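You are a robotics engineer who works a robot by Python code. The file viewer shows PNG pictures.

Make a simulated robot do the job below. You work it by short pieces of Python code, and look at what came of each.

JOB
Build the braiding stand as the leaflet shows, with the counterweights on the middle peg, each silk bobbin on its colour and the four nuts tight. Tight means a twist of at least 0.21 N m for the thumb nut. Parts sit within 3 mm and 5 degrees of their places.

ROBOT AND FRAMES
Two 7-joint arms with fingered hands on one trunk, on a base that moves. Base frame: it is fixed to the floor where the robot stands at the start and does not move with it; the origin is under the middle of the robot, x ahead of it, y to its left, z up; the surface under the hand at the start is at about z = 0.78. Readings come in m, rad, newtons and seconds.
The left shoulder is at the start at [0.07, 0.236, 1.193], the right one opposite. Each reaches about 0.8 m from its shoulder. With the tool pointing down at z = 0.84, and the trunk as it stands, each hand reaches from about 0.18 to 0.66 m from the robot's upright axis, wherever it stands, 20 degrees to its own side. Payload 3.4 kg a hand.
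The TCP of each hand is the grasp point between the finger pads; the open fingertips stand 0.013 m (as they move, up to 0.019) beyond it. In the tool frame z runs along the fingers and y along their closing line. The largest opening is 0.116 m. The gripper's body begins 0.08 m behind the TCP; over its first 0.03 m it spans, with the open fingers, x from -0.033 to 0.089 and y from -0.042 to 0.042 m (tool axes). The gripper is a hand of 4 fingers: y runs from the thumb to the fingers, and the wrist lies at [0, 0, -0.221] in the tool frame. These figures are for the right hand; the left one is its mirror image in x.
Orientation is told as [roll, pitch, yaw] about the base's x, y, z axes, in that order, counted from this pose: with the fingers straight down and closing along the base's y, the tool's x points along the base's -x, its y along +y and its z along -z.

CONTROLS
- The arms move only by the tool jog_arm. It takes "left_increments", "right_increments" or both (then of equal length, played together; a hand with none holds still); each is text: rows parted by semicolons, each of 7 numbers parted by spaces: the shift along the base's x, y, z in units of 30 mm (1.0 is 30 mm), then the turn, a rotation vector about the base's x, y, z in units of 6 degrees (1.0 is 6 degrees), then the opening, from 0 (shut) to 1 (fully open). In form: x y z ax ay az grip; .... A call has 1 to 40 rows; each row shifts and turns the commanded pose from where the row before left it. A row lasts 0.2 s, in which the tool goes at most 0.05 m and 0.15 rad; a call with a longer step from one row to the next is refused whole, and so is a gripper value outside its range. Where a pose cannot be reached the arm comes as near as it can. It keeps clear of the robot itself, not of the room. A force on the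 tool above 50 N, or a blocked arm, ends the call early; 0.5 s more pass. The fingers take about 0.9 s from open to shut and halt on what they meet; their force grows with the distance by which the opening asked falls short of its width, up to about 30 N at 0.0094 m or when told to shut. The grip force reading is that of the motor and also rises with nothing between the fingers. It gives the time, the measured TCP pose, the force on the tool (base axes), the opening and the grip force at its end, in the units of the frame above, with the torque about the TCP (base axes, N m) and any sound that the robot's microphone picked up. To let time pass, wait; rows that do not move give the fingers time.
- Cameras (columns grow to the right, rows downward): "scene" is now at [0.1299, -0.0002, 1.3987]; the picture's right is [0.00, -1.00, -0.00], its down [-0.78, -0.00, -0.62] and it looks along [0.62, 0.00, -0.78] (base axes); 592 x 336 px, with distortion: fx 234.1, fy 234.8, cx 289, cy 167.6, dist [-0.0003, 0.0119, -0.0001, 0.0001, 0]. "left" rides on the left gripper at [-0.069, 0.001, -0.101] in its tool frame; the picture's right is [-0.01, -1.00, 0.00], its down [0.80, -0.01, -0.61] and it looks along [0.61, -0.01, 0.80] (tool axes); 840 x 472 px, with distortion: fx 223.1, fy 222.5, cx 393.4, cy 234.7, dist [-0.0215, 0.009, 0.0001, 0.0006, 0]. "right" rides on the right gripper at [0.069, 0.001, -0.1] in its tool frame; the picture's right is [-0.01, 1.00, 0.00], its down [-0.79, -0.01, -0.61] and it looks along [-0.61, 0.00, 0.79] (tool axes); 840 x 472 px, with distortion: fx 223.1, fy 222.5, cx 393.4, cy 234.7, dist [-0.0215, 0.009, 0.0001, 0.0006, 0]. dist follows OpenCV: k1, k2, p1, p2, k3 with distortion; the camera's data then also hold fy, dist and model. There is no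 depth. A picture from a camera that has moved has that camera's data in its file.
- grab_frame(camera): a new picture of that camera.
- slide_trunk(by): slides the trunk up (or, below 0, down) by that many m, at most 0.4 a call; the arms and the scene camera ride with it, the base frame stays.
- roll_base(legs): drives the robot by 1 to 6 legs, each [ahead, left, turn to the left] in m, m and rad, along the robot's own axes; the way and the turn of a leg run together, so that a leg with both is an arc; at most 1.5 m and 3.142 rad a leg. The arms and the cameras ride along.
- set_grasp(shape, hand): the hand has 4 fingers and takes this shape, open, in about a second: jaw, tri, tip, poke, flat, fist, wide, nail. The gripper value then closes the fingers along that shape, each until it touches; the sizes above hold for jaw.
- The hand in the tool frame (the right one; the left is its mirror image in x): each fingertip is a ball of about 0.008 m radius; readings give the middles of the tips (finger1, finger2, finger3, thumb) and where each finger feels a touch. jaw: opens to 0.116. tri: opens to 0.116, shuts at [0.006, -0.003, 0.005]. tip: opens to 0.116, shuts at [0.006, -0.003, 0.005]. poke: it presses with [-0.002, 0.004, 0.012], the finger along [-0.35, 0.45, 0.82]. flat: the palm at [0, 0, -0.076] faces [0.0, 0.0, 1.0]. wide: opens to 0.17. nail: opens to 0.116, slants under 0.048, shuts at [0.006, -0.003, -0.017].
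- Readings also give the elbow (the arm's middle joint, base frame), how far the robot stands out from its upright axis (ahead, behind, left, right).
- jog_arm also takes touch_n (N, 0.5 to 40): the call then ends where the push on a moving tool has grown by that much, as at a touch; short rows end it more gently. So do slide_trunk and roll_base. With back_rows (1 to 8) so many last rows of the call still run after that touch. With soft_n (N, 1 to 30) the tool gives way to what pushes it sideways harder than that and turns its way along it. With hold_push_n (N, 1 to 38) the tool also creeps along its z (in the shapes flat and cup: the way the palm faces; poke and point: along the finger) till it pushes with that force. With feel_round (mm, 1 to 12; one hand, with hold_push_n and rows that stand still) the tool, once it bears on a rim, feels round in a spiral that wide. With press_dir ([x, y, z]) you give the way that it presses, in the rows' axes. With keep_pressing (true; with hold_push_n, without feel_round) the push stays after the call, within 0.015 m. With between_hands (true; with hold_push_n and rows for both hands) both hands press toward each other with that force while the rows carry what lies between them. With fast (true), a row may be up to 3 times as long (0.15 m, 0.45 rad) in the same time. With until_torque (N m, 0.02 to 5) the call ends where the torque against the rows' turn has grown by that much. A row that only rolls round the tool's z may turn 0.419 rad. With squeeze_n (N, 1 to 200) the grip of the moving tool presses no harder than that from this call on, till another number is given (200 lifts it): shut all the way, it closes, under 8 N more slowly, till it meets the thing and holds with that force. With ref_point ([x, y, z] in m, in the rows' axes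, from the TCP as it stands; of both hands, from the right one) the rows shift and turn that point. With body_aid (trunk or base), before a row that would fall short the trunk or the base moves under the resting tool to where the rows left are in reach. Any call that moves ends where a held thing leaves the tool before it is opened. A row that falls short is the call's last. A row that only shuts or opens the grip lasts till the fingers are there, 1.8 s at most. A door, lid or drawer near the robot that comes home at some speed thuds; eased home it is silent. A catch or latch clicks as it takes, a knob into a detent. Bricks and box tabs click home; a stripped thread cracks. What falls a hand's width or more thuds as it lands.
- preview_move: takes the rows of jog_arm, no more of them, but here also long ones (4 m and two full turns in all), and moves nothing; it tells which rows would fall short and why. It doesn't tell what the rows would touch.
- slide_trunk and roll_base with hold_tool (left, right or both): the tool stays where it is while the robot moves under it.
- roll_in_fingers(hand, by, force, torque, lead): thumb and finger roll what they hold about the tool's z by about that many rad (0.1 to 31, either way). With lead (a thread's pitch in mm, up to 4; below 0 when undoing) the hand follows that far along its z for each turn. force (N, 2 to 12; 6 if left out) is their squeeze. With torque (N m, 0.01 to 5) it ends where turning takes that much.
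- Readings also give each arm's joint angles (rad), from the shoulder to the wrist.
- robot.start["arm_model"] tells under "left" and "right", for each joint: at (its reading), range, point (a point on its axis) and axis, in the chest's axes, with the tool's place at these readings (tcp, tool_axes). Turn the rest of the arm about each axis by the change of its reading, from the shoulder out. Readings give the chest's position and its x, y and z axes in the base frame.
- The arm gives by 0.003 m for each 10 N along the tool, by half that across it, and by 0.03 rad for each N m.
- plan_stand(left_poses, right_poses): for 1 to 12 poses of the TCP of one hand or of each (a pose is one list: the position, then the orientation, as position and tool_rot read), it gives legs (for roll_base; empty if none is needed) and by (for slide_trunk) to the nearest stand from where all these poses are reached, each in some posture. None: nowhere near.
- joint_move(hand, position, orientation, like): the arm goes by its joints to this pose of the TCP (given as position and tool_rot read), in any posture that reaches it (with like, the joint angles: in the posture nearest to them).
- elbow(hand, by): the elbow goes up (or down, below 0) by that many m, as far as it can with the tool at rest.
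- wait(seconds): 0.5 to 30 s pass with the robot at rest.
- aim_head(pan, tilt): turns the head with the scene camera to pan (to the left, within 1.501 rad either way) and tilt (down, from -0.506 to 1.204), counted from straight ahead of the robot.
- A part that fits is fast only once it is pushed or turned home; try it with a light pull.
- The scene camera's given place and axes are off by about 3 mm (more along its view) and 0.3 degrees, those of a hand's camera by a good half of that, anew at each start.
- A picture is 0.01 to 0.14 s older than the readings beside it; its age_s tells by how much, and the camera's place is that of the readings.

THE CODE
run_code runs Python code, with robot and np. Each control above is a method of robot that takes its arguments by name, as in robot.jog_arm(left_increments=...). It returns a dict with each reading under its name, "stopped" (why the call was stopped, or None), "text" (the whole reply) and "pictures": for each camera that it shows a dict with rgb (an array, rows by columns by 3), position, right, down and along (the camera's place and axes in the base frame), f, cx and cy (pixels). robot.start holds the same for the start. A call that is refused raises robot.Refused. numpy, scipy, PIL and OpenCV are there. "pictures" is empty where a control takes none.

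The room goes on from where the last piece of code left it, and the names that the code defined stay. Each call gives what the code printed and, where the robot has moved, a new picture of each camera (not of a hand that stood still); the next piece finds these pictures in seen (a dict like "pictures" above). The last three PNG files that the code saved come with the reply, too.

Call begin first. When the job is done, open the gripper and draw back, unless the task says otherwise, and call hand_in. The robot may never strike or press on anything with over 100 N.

Request:
begin()

```text
The code runs in /workdir/runs/start0.
time: 0.0
left_position: [0.5387, 0.1817, 1.1551]
left_tool_rot: [-0.001, 0.001, -0.001]
left_contact_force: [-0.7, 0.2, 0.1]
left_moment: [0.02, 0.0, -0.04]
left_finger_gap: 0.1159
left_grip_force: 0.1
left_shape: jaw
left_fingertips: [[-0.0192, 0.0658, 0.0049], [0.0196, 0.0661, 0.0046], [0.0192, -0.0666, 0.0052], [-0.0188, -0.0662, 0.005]]
left_joint angles: [1.792, 0.532, -1.312, 1.241, -1.503, 1.981, -0.822]
left_elbow: [0.3113, 0.3519, 1.2538]
right_position: [0.3933, -0.2055, 1.1034]
right_tool_rot: [0.0, 0.002, 0.001]
right_contact_force: [0.3, -0.4, -0.5]
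right_moment: [-0.01, 0.01, 0.0]
right_finger_gap: 0.1158
right_grip_force: 0.0
right_shape: jaw
right_fingertips: [[0.0191, 0.0658, 0.0053], [-0.0191, 0.0662, 0.0049], [-0.0185, -0.0664, 0.0044], [0.0183, -0.0659, 0.0046]]
right_joint angles: [1.48, 0.939, -1.025, 2.063, -1.386, 2.011, 2.719]
right_elbow: [0.2524, -0.4417, 1.1931]
trunk travel left (down, up): [-0.7, 0.24]
robot x, y, heading: [-0.0016, 0.0016, -0.004]
stands out: [0.634, 0.263, 0.423, 0.516]
chest position: [0.004, -0.0007, 1.193]
chest axes: [[1.0, 0.0, -0.003], [0.0, 1.0, 0.0003], [0.003, -0.0003, 1.0]]
head pan, tilt: [0.003, 0.897]
at 0 s; pictures: scene, right, left
```

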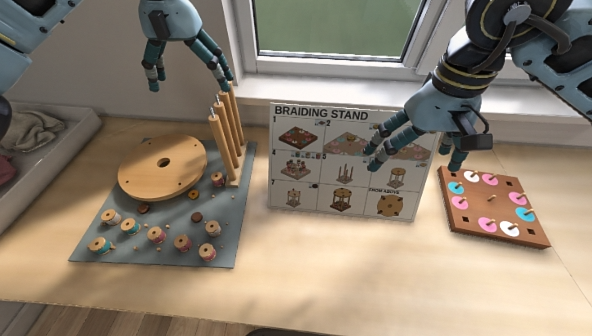

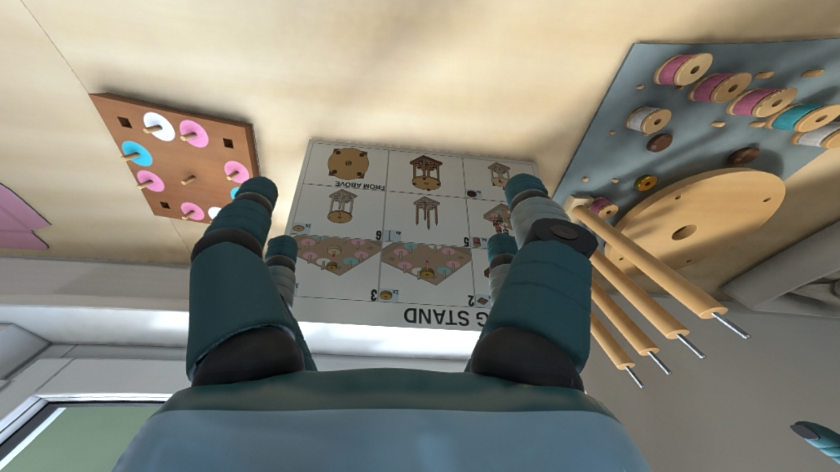

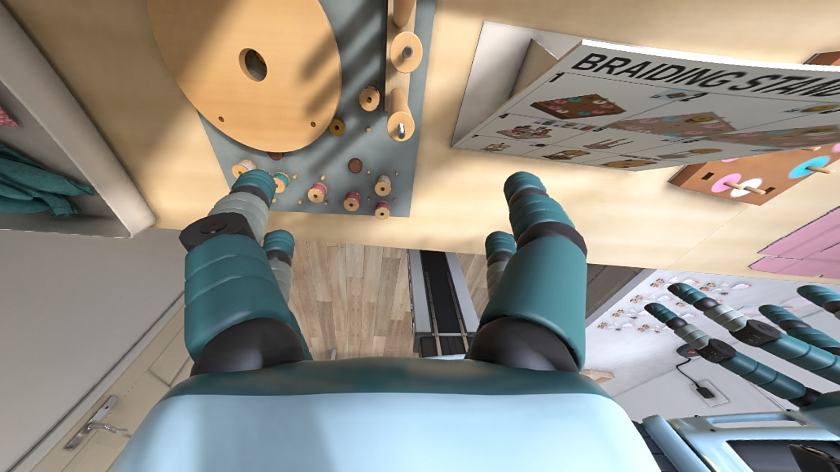

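```python
import numpy as np, cv2, os
from PIL import Image
print(os.getcwd())
print(robot.start.keys())
for k,v in robot.start['pictures'].items():
    print(k, {a:(b if a!='rgb' else b.shape) for a,b in v.items()})
print(robot.start['arm_model'])
def crop(img, x0,y0,x1,y1, s=4, name='c.png', rot=False):
    im = Image.fromarray(img[y0:y1,x0:x1]).resize((int((x1-x0)*s),int((y1-y0)*s)), Image.BICUBIC)
    if rot: im = im.rotate(180)
    im.save(name)
P=robot.start['pictures']
crop(P['scene']['rgb'],260,90,450,235,6,'a.png')
crop(P['right']['rgb'],270,120,560,340,4,'b.png',True)
crop(P['scene']['rgb'],50,70,280,280,5,'c.png')
```

```text
/workdir/runs/start0
dict_keys(['stopped', 'text', 'time', 'left_position', 'left_tool_rot', 'left_contact_force', 'left_moment', 'left_finger_gap', 'left_grip_force', 'left_shape', 'left_fingertips', 'left_joint angles', 'left_elbow', 'right_position', 'right_tool_rot', 'right_contact_force', 'right_moment', 'right_finger_gap', 'right_grip_force', 'right_shape', 'right_fingertips', 'right_joint angles', 'right_elbow', 'trunk travel left (down, up)', 'robot x, y, heading', 'stands out', 'chest position', 'chest axes', 'head pan, tilt', 'pictures', 'arm_model'])
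scene {'position': array([ 1.2990e-01, -2.0000e-04,  1.3987e+00]), 'right': array([ 2.8e-03, -1.0e+00, -3.0e-04]), 'down': array([-0.7834, -0.002 , -0.6215]), 'along': array([ 0.6215,  0.002 , -0.7834]), 'f': 234.1, 'cx': 289.0, 'cy': 167.6, 'fy': 234.8, 'dist': array([-0.0003,  0.0119, -0.0001,  0.0001,  0.    ]), 'model': 'radial', 'age_s': 0.042, 'rgb': (336, 592, 3)}
right {'position': array([ 0.3238, -0.2047,  1.2032]), 'right': array([8.e-03, 1.e+00, 4.e-04]), 'down': array([ 0.7956, -0.0066,  0.6057]), 'along': array([ 0.6057, -0.0045, -0.7957]), 'f': 223.1, 'cx': 393.4, 'cy': 234.7, 'fy': 222.5, 'dist': array([-0.0215,  0.009 ,  0.0001,  0.0006,  0.    ]), 'model': 'radial', 'age_s': 0.051, 'rgb': (472, 840, 3)}
left {'position': array([0.6065, 0.1839, 1.2555]), 'right': array([ 0.0083, -1.    , -0.0013]), 'down': array([-0.7942, -0.0073,  0.6076]), 'along': array([-0.6076, -0.004 , -0.7942]), 'f': 223.1, 'cx': 393.4, 'cy': 234.7, 'fy': 222.5, 'dist': array([-0.0215,  0.009 ,  0.0001,  0.0006,  0.    ]), 'model': 'radial', 'age_s': 0.025, 'rgb': (472, 840, 3)}
{'left': {'at': [1.79263, 0.53215, -1.31214, 1.2411, -1.50273, 1.98043, -0.82257], 'range': [[-1.15192, 2.96706], [-0.40143, 2.56563], [-2.56563, 2.56563], [0.03491, 2.51327], [-2.86234, 2.86234], [-2.00713, 2.00713], [-3.00197, 3.00197]], 'point': [[0.0664, 0.1695, 0.0002], [0.0664, 0.2364, 0.0002], [0.1353, 0.2781, 0.016], [0.3082, 0.3514, 0.063], [0.3922, 0.3123, 0.1039], [0.5306, 0.1835, 0.1868], [0.5309, 0.1835, 0.1318]], 'axis': [[0.0, -1.0, 0.0003], [-0.2229, 0.0003, 0.9748], [-0.84, -0.5075, -0.192], [0.342, -0.2206, -0.9134], [-0.6705, 0.6238, -0.4017], [0.6801, 0.7331, 0.0031], [-0.0049, 0.0003, 1.0]], 'slides': [False, False, False, False, False, False, False], 'tcp': [0.5317, 0.1835, -0.0346], 'tool_axes':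 [[-1.0, -0.0002, -0.0049], [-0.0002, 1.0, -0.0003], [0.0049, -0.0003, -1.0]]}, 'right': {'at': [1.47986, 0.93969, -1.02433, 2.06263, -1.38666, 2.01027, 2.71905], 'range': [[-1.15192, 2.96706], [-0.40143, 2.56563], [-2.56563, 2.56563], [0.03491, 2.51327], [-2.86234, 2.86234], [-2.00713, 2.00713], [-3.00197, 3.00197]], 'point': [[0.0664, -0.1688, 0.0003], [0.0664, -0.2357, 0.0004], [0.1146, -0.302, -0.0039], [0.2482, -0.4421, -0.0007], [0.3087, -0.3755, 0.0457], [0.3848, -0.2051, 0.1338], [0.3851, -0.2051, 0.0788]], 'axis': [[0.0, -1.0, 0.0003], [-0.0879, -0.0003, -0.9961], [0.5877, -0.8074, -0.0516], [-0.3428, -0.3063, 0.8881], [0.3685, 0.8257, 0.4271], [-0.9123, 0.4095, -0.0047], [0.005, -0.0002, -1.0]], 'slides': [False, False, False, False, False, False, False], 'tcp': [0.3859, -0.2051, -0.0876], 'tool_axes': [[-1.0, -0.0006, -0.005], [-0.0006, 1.0, -0.0002], [0.005, -0.0002, -1.0]]}}
at 0 s; pictures: a.png, b.png, c.png
```

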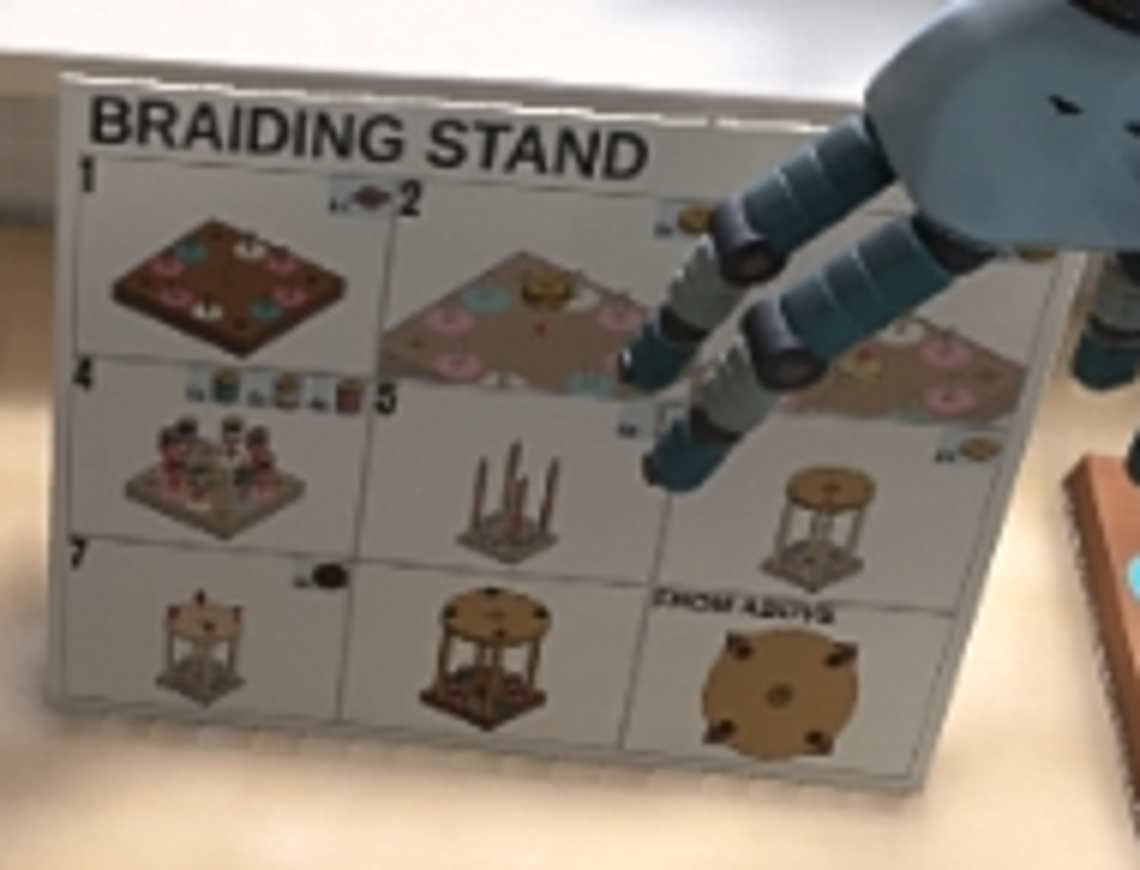

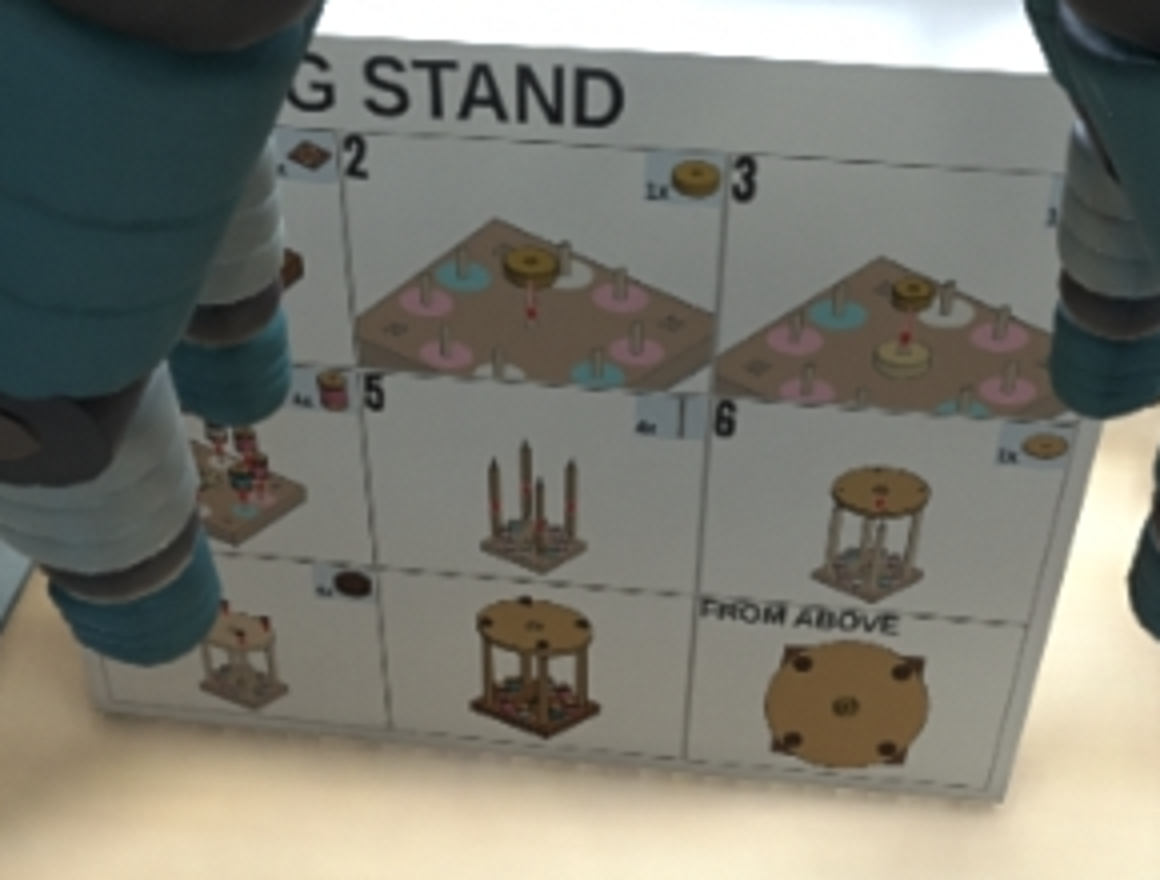

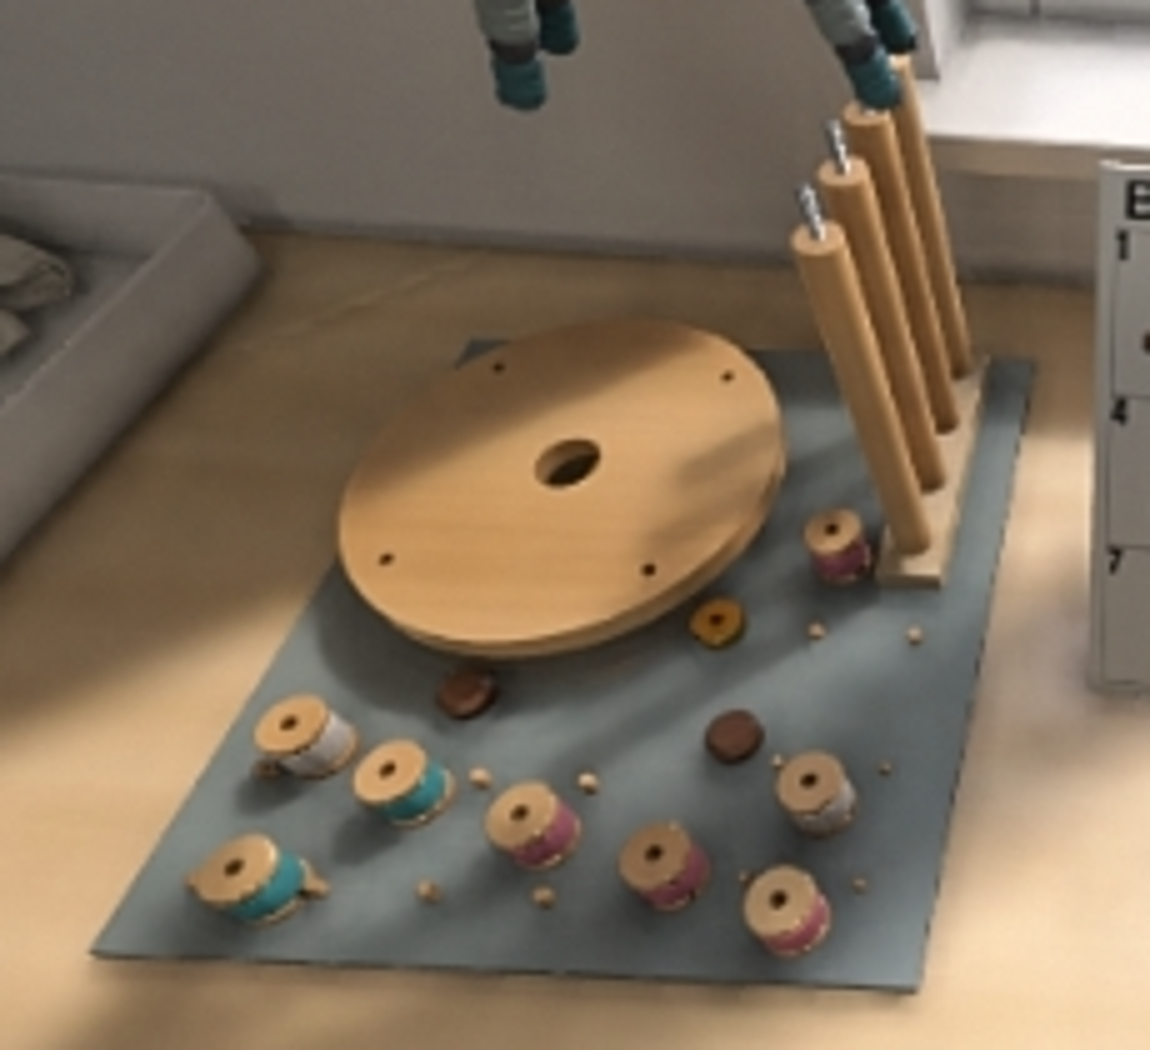

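```python
from scipy.spatial.transform import Rotation as Rot
np.set_printoptions(precision=4, suppress=True, linewidth=160)
R0=np.diag([-1.,1,-1])
def rpy2R(r): return Rot.from_euler('xyz',r).as_matrix()@R0
def R2rpy(R): return Rot.from_matrix(R@R0.T).as_euler('xyz')
def Kof(p): return np.array([[p['f'],0,p['cx']],[0,p.get('fy',p['f']),p['cy']],[0,0,1.]])
def ray(p,u,v):
    n=cv2.undistortPointsIter(np.array([[[u,v]]],float),Kof(p),np.array(p['dist'],float),None,None,(cv2.TERM_CRITERIA_COUNT|cv2.TERM_CRITERIA_EPS,100,1e-9))[0,0]
    d=n[0]*np.array(p['right'])+n[1]*np.array(p['down'])+np.array(p['along'])
    return np.array(p['position']), d/np.linalg.norm(d)
def onz(p,u,v,z):
    o,d=ray(p,u,v); return o+d*(z-o[2])/d[2]
def proj(p,X):
    X=np.atleast_2d(np.array(X,float))-np.array(p['position'])
    c=np.stack([X@p['right'],X@p['down'],X@p['along']],1)
    uv,_=cv2.projectPoints(c,np.zeros(3),np.zeros(3),Kof(p),np.array(p['dist'],float))
    return uv[:,0,:]
def tri(obs):
    A=np.zeros((3,3));b=np.zeros(3);rs=[]
    for p,u,v in obs:
        o,d=ray(p,u,v);M=np.eye(3)-np.outer(d,d);A+=M;b+=M@o;rs.append((o,M))
    X=np.linalg.solve(A,b)
    return X,[round(float(np.linalg.norm(M@(X-o))),4) for o,M in rs]
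S=P['scene'];Rr=P['right'];L=P['left']
print('leaflet BL',tri([(S,269,208),(Rr,535,162)]))
print('leaflet BR',tri([(S,413,222),(Rr,309,139)]))
print('leaflet TL',tri([(S,270,102),(L,584,40)]))
print('mat near right',tri([(S,233,268),(Rr,635,42),(L,410,217)]))
print('board near R',tri([(S,551,247),(Rr,89,93)]))
print('board near L',tri([(S,449,229),(Rr,251,124)]))
print('leg0 top',tri([(S,211,107),(Rr,748,337),(L,402,131)]))
print('disc centre',tri([(S,163.3,162.3),(Rr,684,232),(L,253,64)]))
print('gold',tri([(S,193.4,194),(Rr,646,183),(L,337,127)]))
print('nut',tri([(S,197,216.5),(Rr,659,143),(L,355,166)]))
print('bobbin',tri([(S,205.7,250),(Rr,693,68),(L,382,212)]))
```

```text
leaflet BL (array([0.4673, 0.0606, 0.7865]), [0.0026, 0.0026])
leaflet BR (array([ 0.4321, -0.3631,  0.7625]), [0.0013, 0.0013])
leaflet TL (array([0.6222, 0.0478, 1.0425]), [0.0013, 0.0013])
mat near right (array([0.299 , 0.1411, 0.7814]), [0.0008, 0.0013, 0.0017])
board near R (array([ 0.3528, -0.6703,  0.7973]), [0.0031, 0.0031])
board near L (array([ 0.4014, -0.4467,  0.784 ]), [0.0042, 0.0042])
leg0 top (array([0.5646, 0.1776, 1.0731]), [0.003, 0.0032, 0.0021])
disc centre (array([0.6059, 0.4012, 0.8282]), [0.0025, 0.0029, 0.0025])
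gold (array([0.5104, 0.2926, 0.7921]), [0.0019, 0.002, 0.0014])
nut (array([0.4348, 0.2638, 0.7923]), [0.0019, 0.0013, 0.0008])
bobbin (array([0.332 , 0.2093, 0.8143]), [0.0011, 0.0031, 0.0026])
at 0 s; pictures: none, as the robot has not moved
```

```python
ST={'r':robot.start}
GR={'left':1.0,'right':1.0}
def upd(r):
    if 'left_position' in r: ST['r']=r
    return r
def pos(h): return np.array(ST['r'][h+'_position'],float)
def rot(h): return rpy2R(ST['r'][h+'_tool_rot'])
def frc(h): return np.array(ST['r'][h+'_contact_force'],float)
def brief(h,r=None):
    r=r or ST['r']
    print(f"t={r['time']} {h} p={np.array(r[h+'_position'])} rpy={np.array(r[h+'_tool_rot'])} F={r[h+'_contact_force']} M={r[h+'_moment']} gap={r[h+'_finger_gap']} gf={r[h+'_grip_force']} stop={r['stopped']}")
def fmt(rows): return '; '.join(' '.join(f'{x:.5f}' for x in row) for row in rows)
def mkrows(dp,rv,g,step=0.04,astep=0.12,n=None,g0=None):
    dp=np.array(dp,float);rv=np.array(rv,float)
    if n is None: n=max(1,int(np.ceil(np.linalg.norm(dp)/step-1e-9)),int(np.ceil(np.linalg.norm(rv)/astep-1e-9)))
    return [list(dp/n/0.03)+list(np.degrees(rv/n)/6)+[g if g0 is None else g0+(g-g0)*(i+1)/n] for i in range(n)]
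def jog(h,rows,**kw):
    r=None
    for i in range(0,len(rows),40):
        r=upd(robot.jog_arm(**{h+'_increments':fmt(rows[i:i+40])},**kw))
        GR[h]=rows[min(i+39,len(rows)-1)][6]
        if r['stopped']: break
    return r
def delta(h,p=None,R=None):
    dp=np.zeros(3) if p is None else np.array(p,float)-pos(h)
    rv=np.zeros(3) if R is None else Rot.from_matrix(R@rot(h).T).as_rotvec()
    return dp,rv
def goto(h,p=None,R=None,g=None,step=0.04,astep=0.12,quiet=False,**kw):
    g=GR[h] if g is None else g
    dp,rv=delta(h,p,R)
    r=jog(h,mkrows(dp,rv,g,step,astep),**kw)
    if not quiet: brief(h)
    return r
def rel(h,dp=(0,0,0),rv=(0,0,0),g=None,step=0.04,astep=0.12,n=None,quiet=False,**kw):
    g=GR[h] if g is None else g
    r=jog(h,mkrows(dp,rv,g,step,astep,n),**kw)
    if not quiet: brief(h)
    return r
def prev(h,p=None,R=None):
    dp,rv=delta(h,p,R)
    r=robot.preview_move(**{h+'_increments':fmt(mkrows(dp,rv,GR[h]))})
    print(r['text']); return r
def snap(c):
    r=robot.grab_frame(camera=c); return r['pictures'][c]
Rt=rpy2R([0,-0.35,-0.08])
prev('right',[0.39,-0.14,1.0],Rt)
```

```text
every row is in reach
right fingertips at the last pose, as now bent (base frame): [[0.377, -0.073, 0.989], [0.413, -0.076, 1.002], [0.402, -0.207, 1.002], [0.367, -0.204, 0.989]]
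at 0 s; pictures: scene
```

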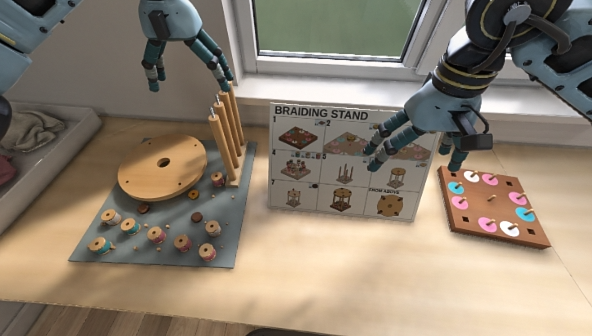

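```python
upd(robot.set_grasp(shape='wide',hand='right'))
r=goto('right',[0.44,-0.15,0.95],Rt)
p=snap('right')
crop(p['rgb'],130,0,660,400,2.5,'a.png',True)
```

```text
t=2.5 right p=[ 0.4367 -0.1492  0.9517] rpy=[-0.001 -0.351 -0.085] F=[0.0, 0.6, -0.1] M=[0.01, -0.02, -0.02] gap=0.17 gf=0.1 stop=None
at 3 s; pictures: scene, right, a.png
```

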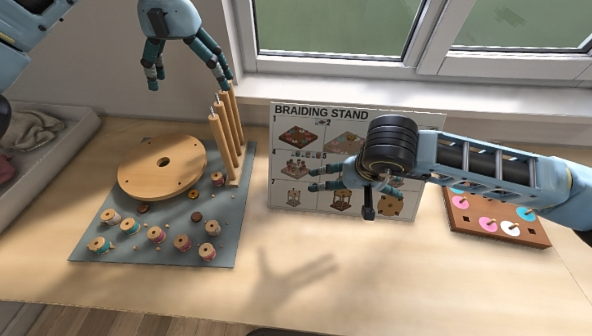

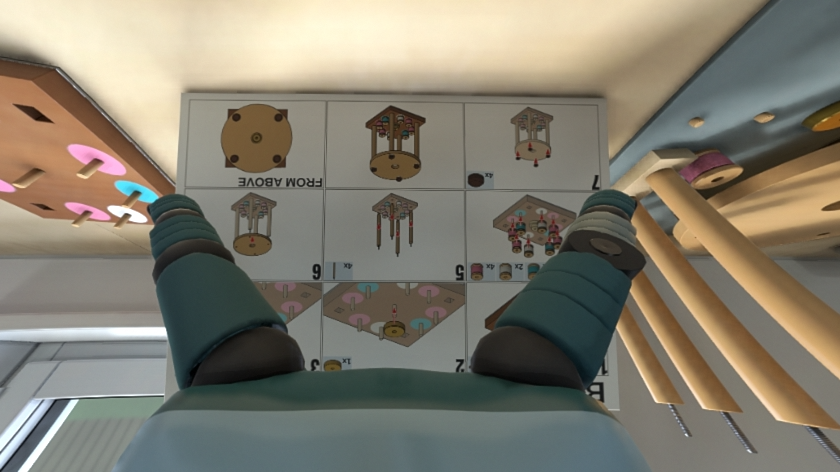

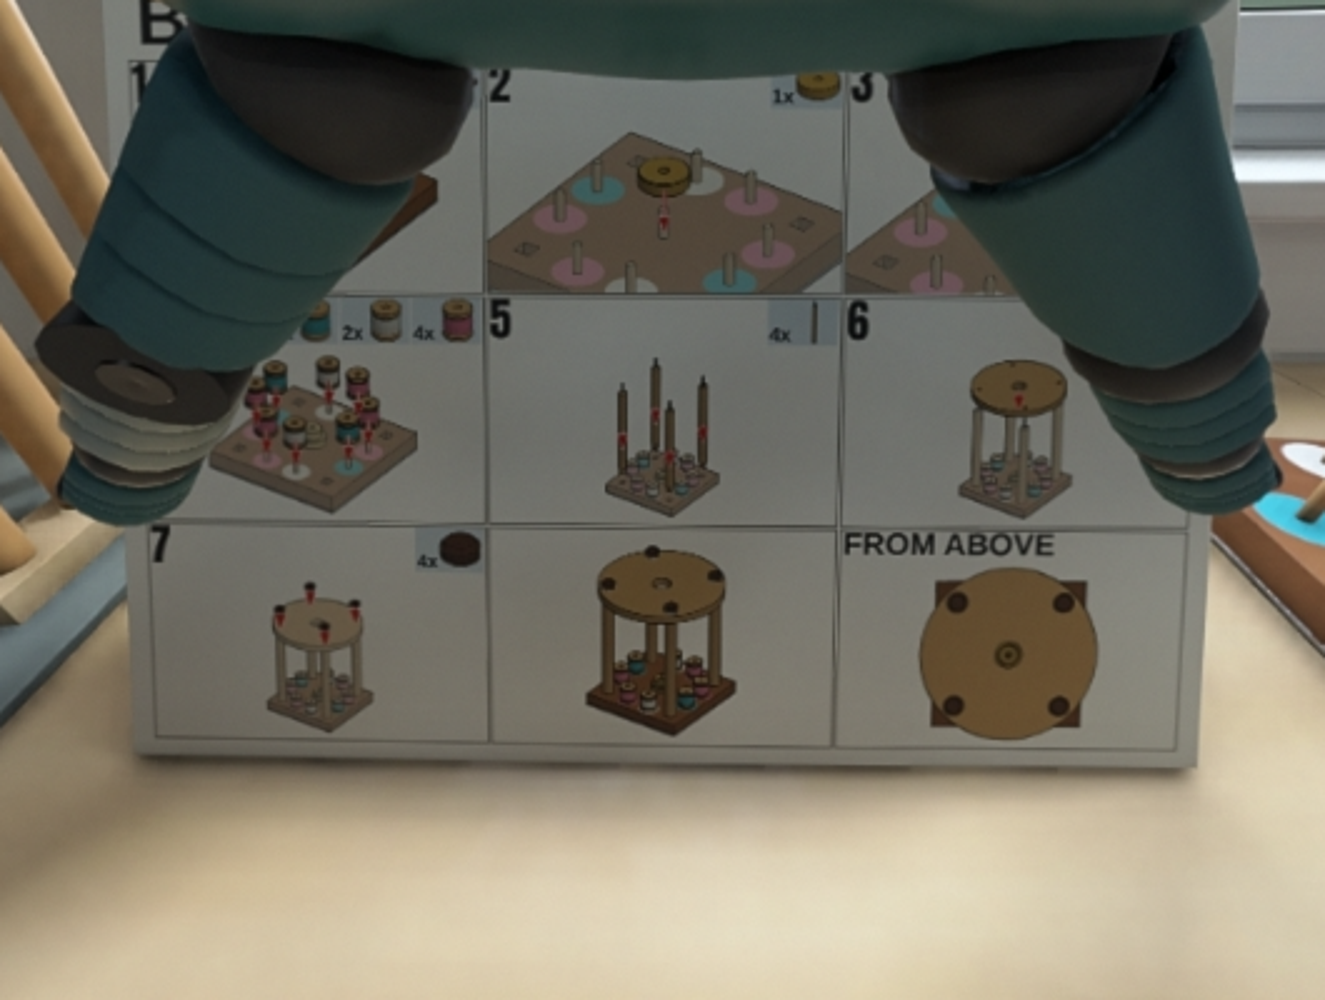

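```python
r=goto('right',[0.505,-0.27,1.02],Rt)
p=snap('right')
crop(p['rgb'],200,60,600,380,3,'a.png',True)
r=goto('right',[0.50,-0.04,0.995],Rt)
p=snap('right')
crop(p['rgb'],200,60,600,380,3,'b.png',True)
```

```text
t=4.7 right p=[ 0.5072 -0.2687  1.0172] rpy=[ 0.004 -0.354 -0.073] F=[-0.6, 0.1, 0.4] M=[-0.01, -0.03, 0.01] gap=0.17 gf=0.0 stop=None
t=7.2 right p=[ 0.4997 -0.0413  0.9975] rpy=[ 0.001 -0.347 -0.085] F=[0.0, -0.9, -0.8] M=[0.0, -0.04, 0.01] gap=0.17 gf=0.1 stop=None
at 7 s; pictures: scene, right, a.png, b.png
```

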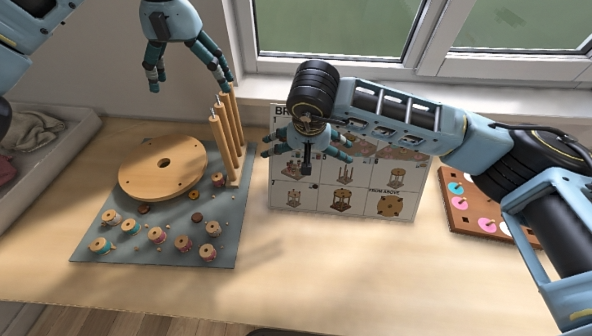

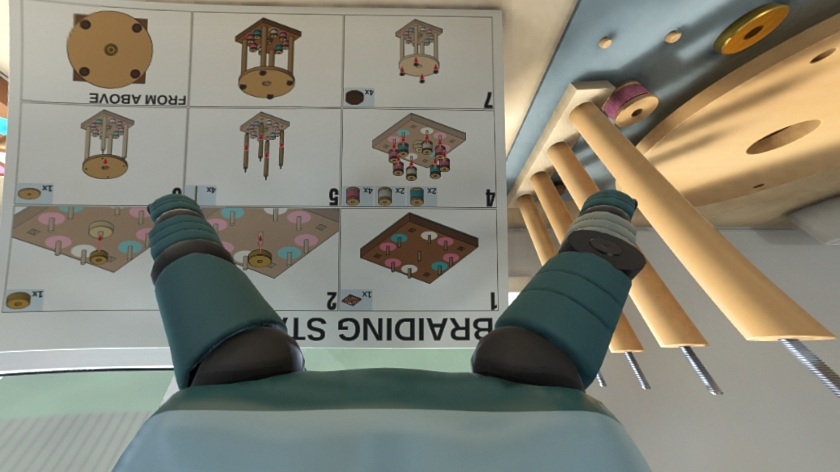

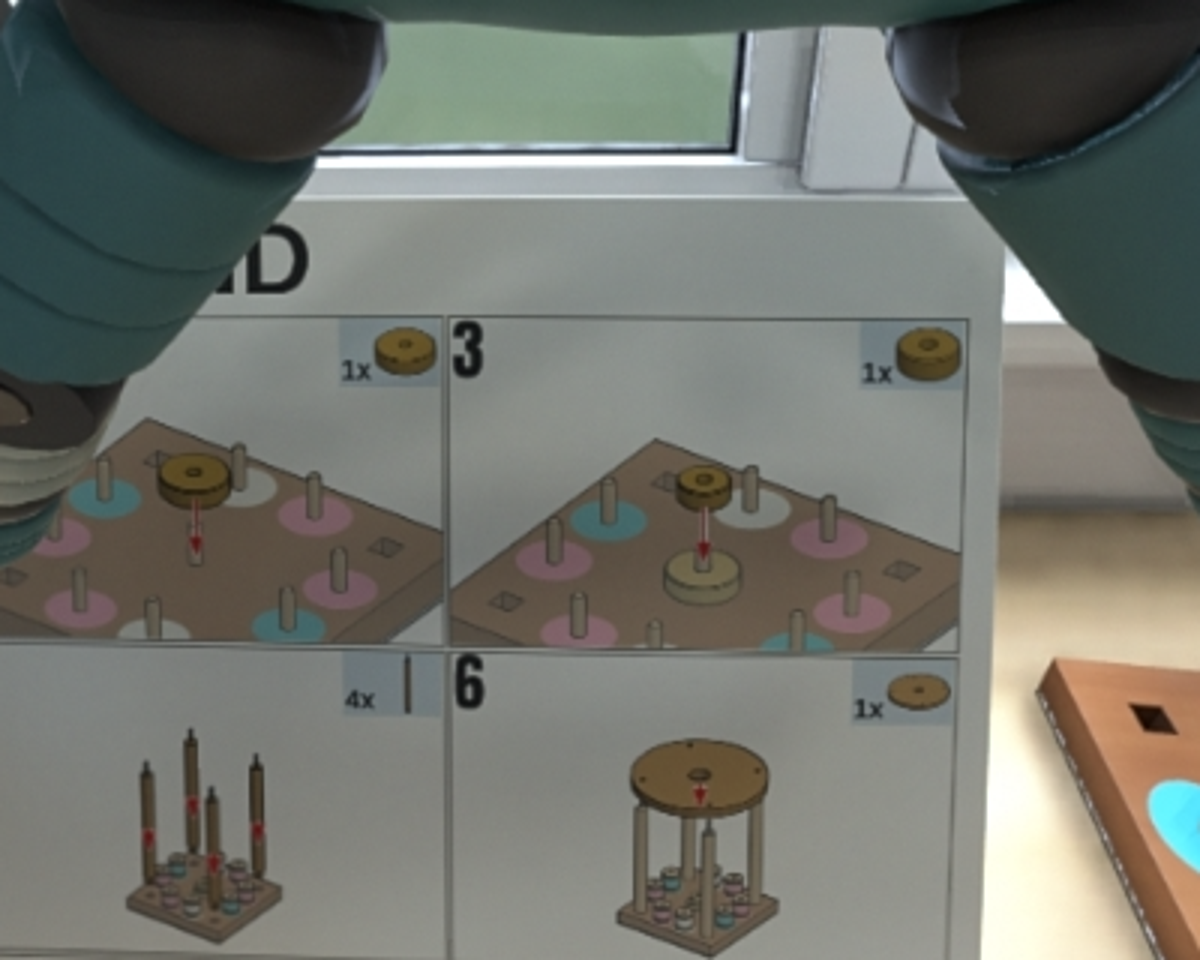

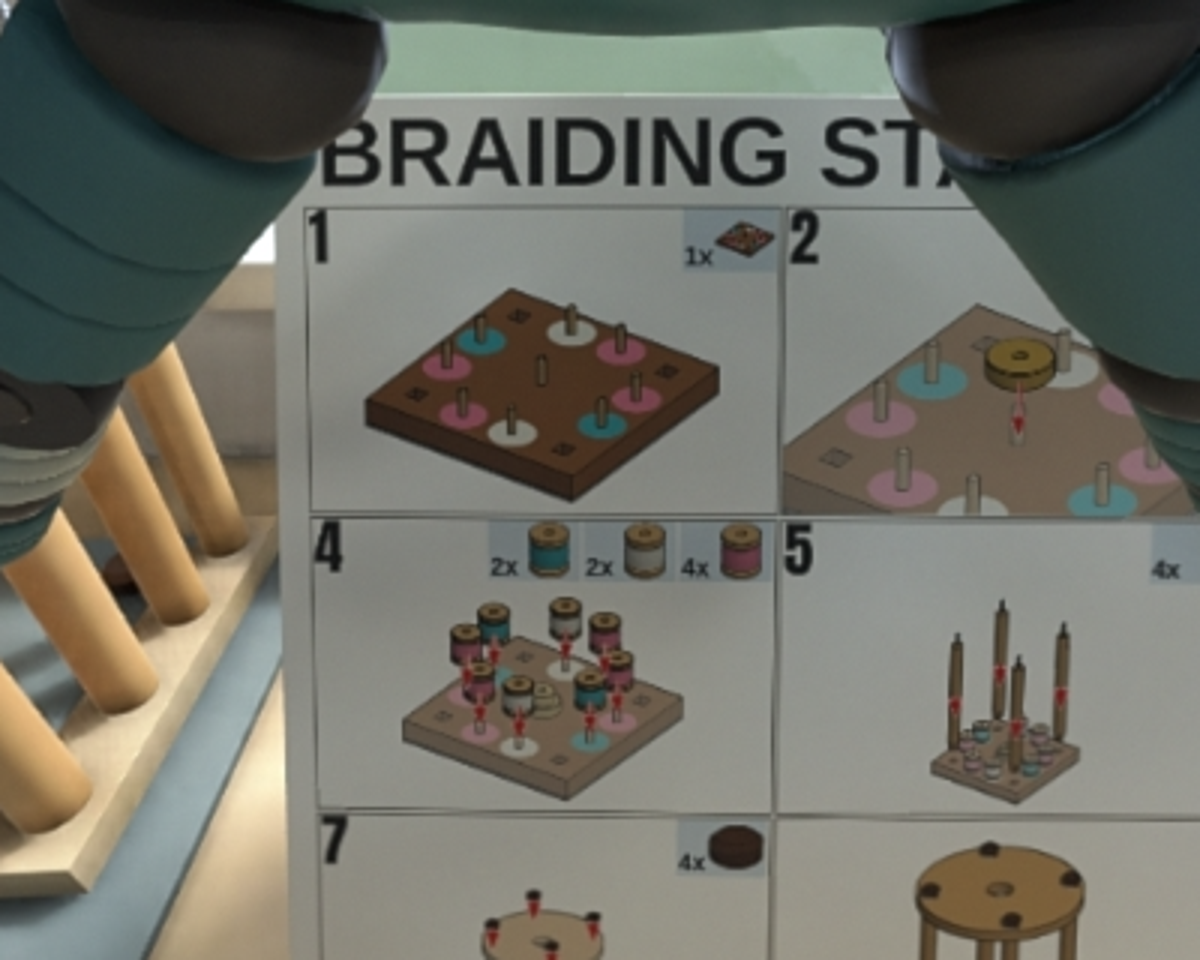

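```python
r=goto('right',[0.36,-0.2,1.05],rpy2R([0,0,0]))
upd(robot.set_grasp(shape='wide',hand='left'))
prev('left',[0.62,0.38,1.13],rpy2R([0,-0.45,0]))
```

```text
t=9.1 right p=[ 0.3589 -0.2009  1.0503] rpy=[ 0.003 -0.002  0.002] F=[-0.4, 0.2, 0.4] M=[0.0, 0.0, 0.01] gap=0.17 gf=0.0 stop=None
every row is in reach
left fingertips at the last pose, as now bent (base frame): [[0.628, 0.474, 1.151], [0.594, 0.475, 1.134], [0.594, 0.288, 1.134], [0.629, 0.287, 1.151]]
at 10 s; pictures: scene, right, left
```

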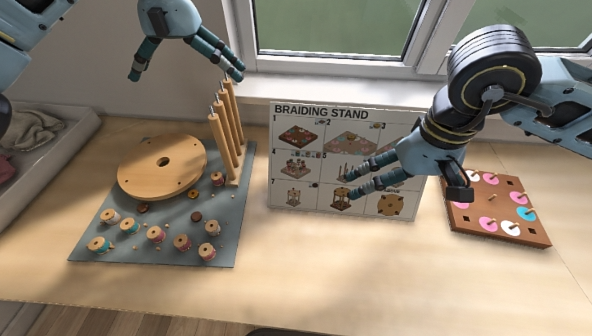

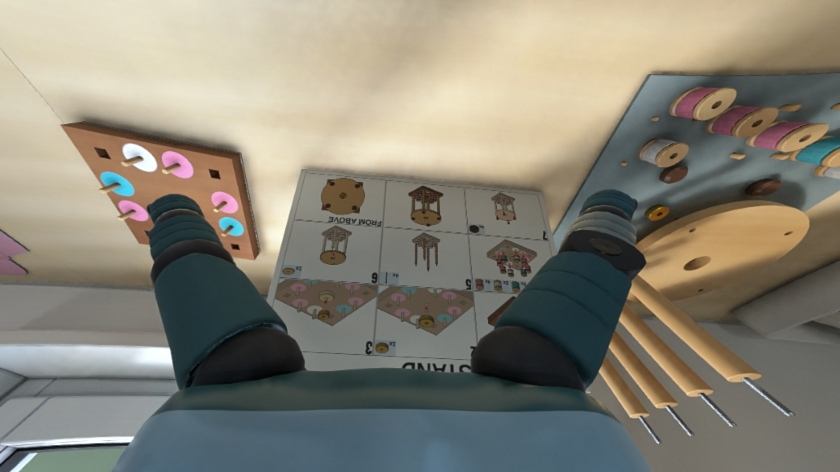

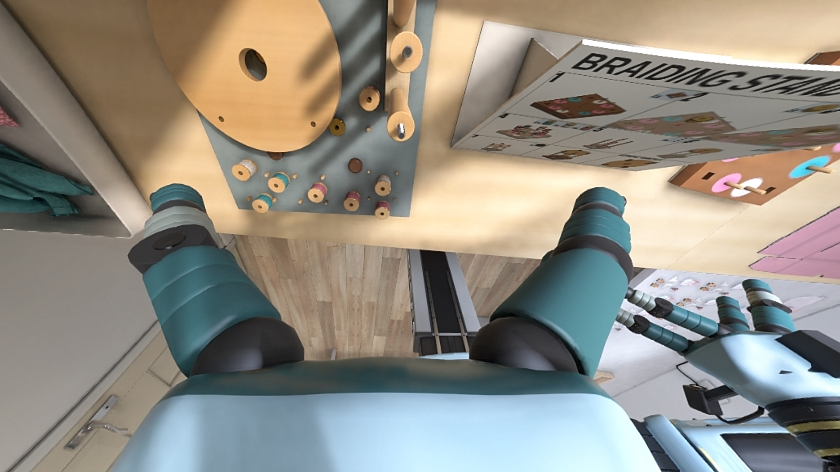

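```python
r=goto('left',[0.62,0.38,1.15],rpy2R([0,-0.45,0]))
pL1=snap('left')
crop(pL1['rgb'],200,0,640,370,3,'a.png')
```

```text
t=12.5 left p=[0.6164 0.3804 1.1512] rpy=[-0.002 -0.447  0.004] F=[0.2, -0.4, 0.1] M=[0.01, 0.0, -0.02] gap=0.1698 gf=0.1 stop=None
at 13 s; pictures: scene, left, a.png
```

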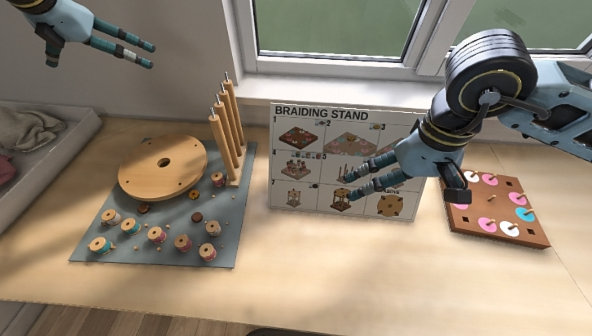

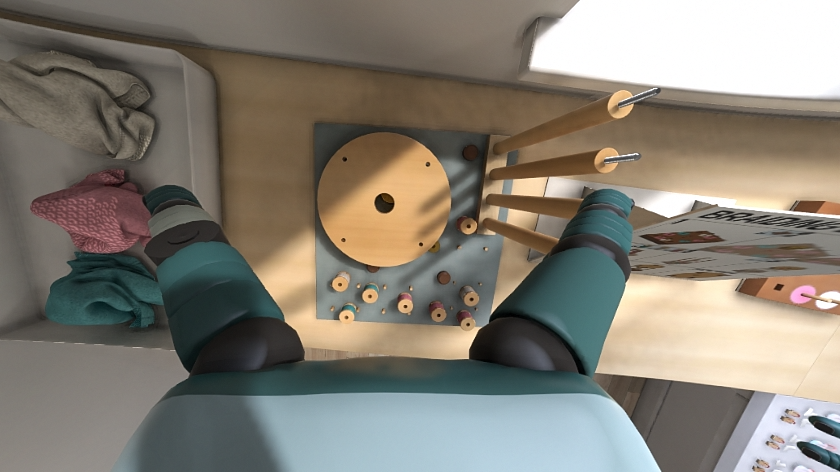

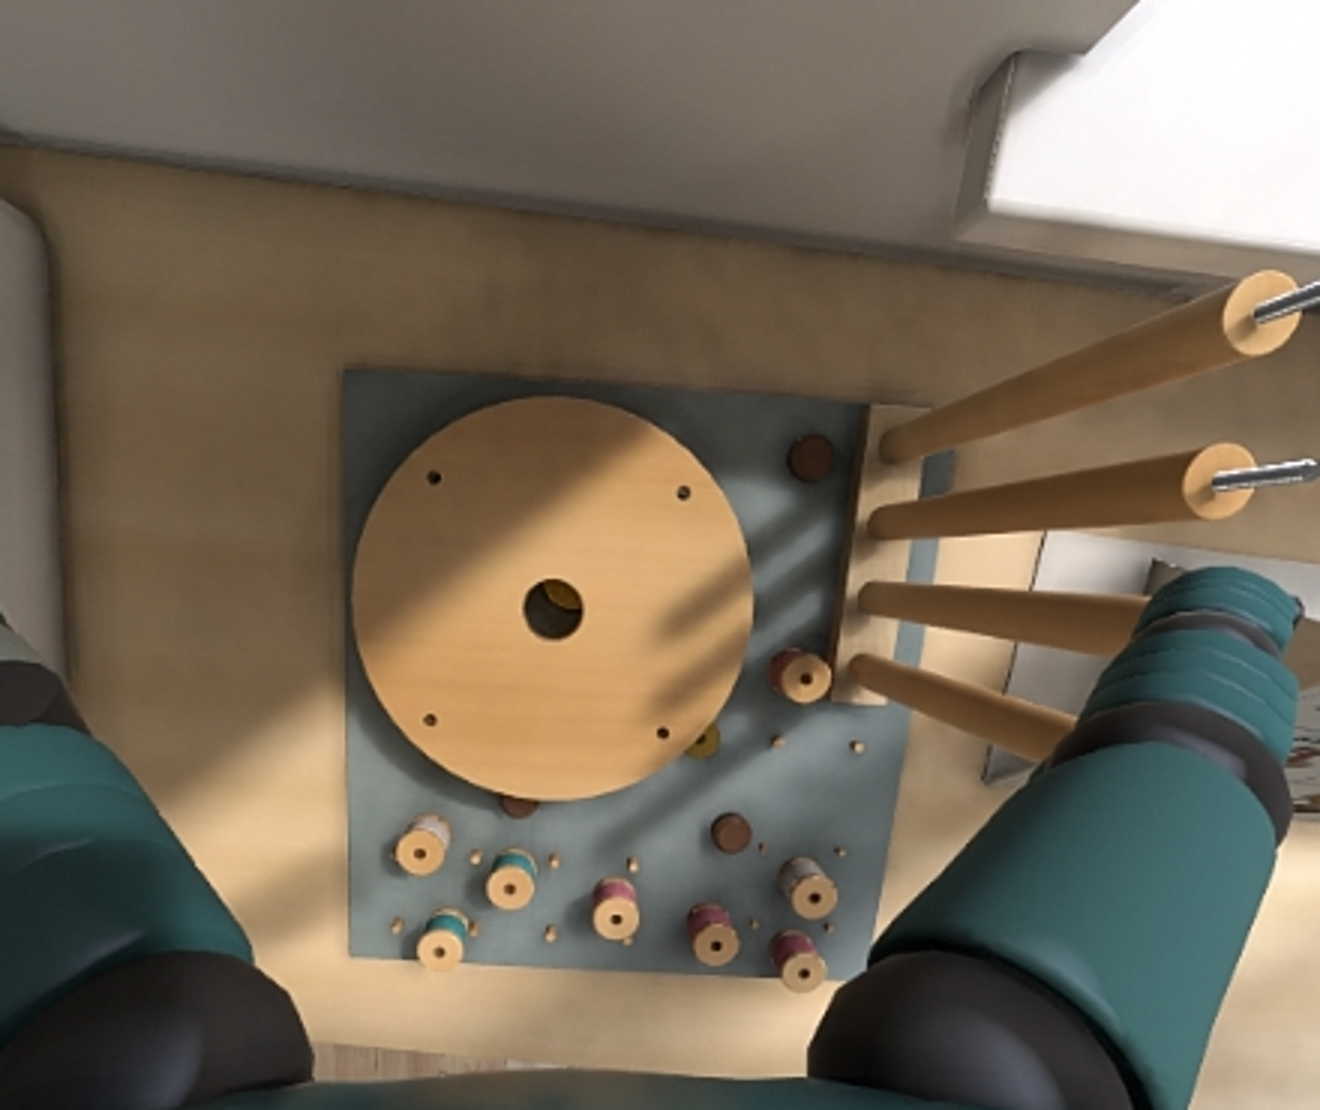

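```python
r=goto('left',[0.60,0.40,0.98],rpy2R([0,-0.45,0]))
pL2=snap('left')
crop(pL2['rgb'],200,0,640,370,3,'a.png')
r=goto('left',[0.45,0.38,0.96],rpy2R([0,-0.45,0]))
pL3=snap('left')
crop(pL3['rgb'],200,0,640,370,3,'b.png')
```

```text
t=14.1 left p=[0.6001 0.3993 0.9775] rpy=[ 0.    -0.456 -0.005] F=[0.6, -0.4, -0.5] M=[-0.05, -0.02, 0.01] gap=0.1698 gf=0.0 stop=None
t=15.6 left p=[0.4528 0.3811 0.9593] rpy=[ 0.001 -0.449 -0.002] F=[0.8, -0.6, -0.3] M=[0.01, -0.01, -0.01] gap=0.1698 gf=0.0 stop=None
at 16 s; pictures: scene, left, a.png, b.png
```

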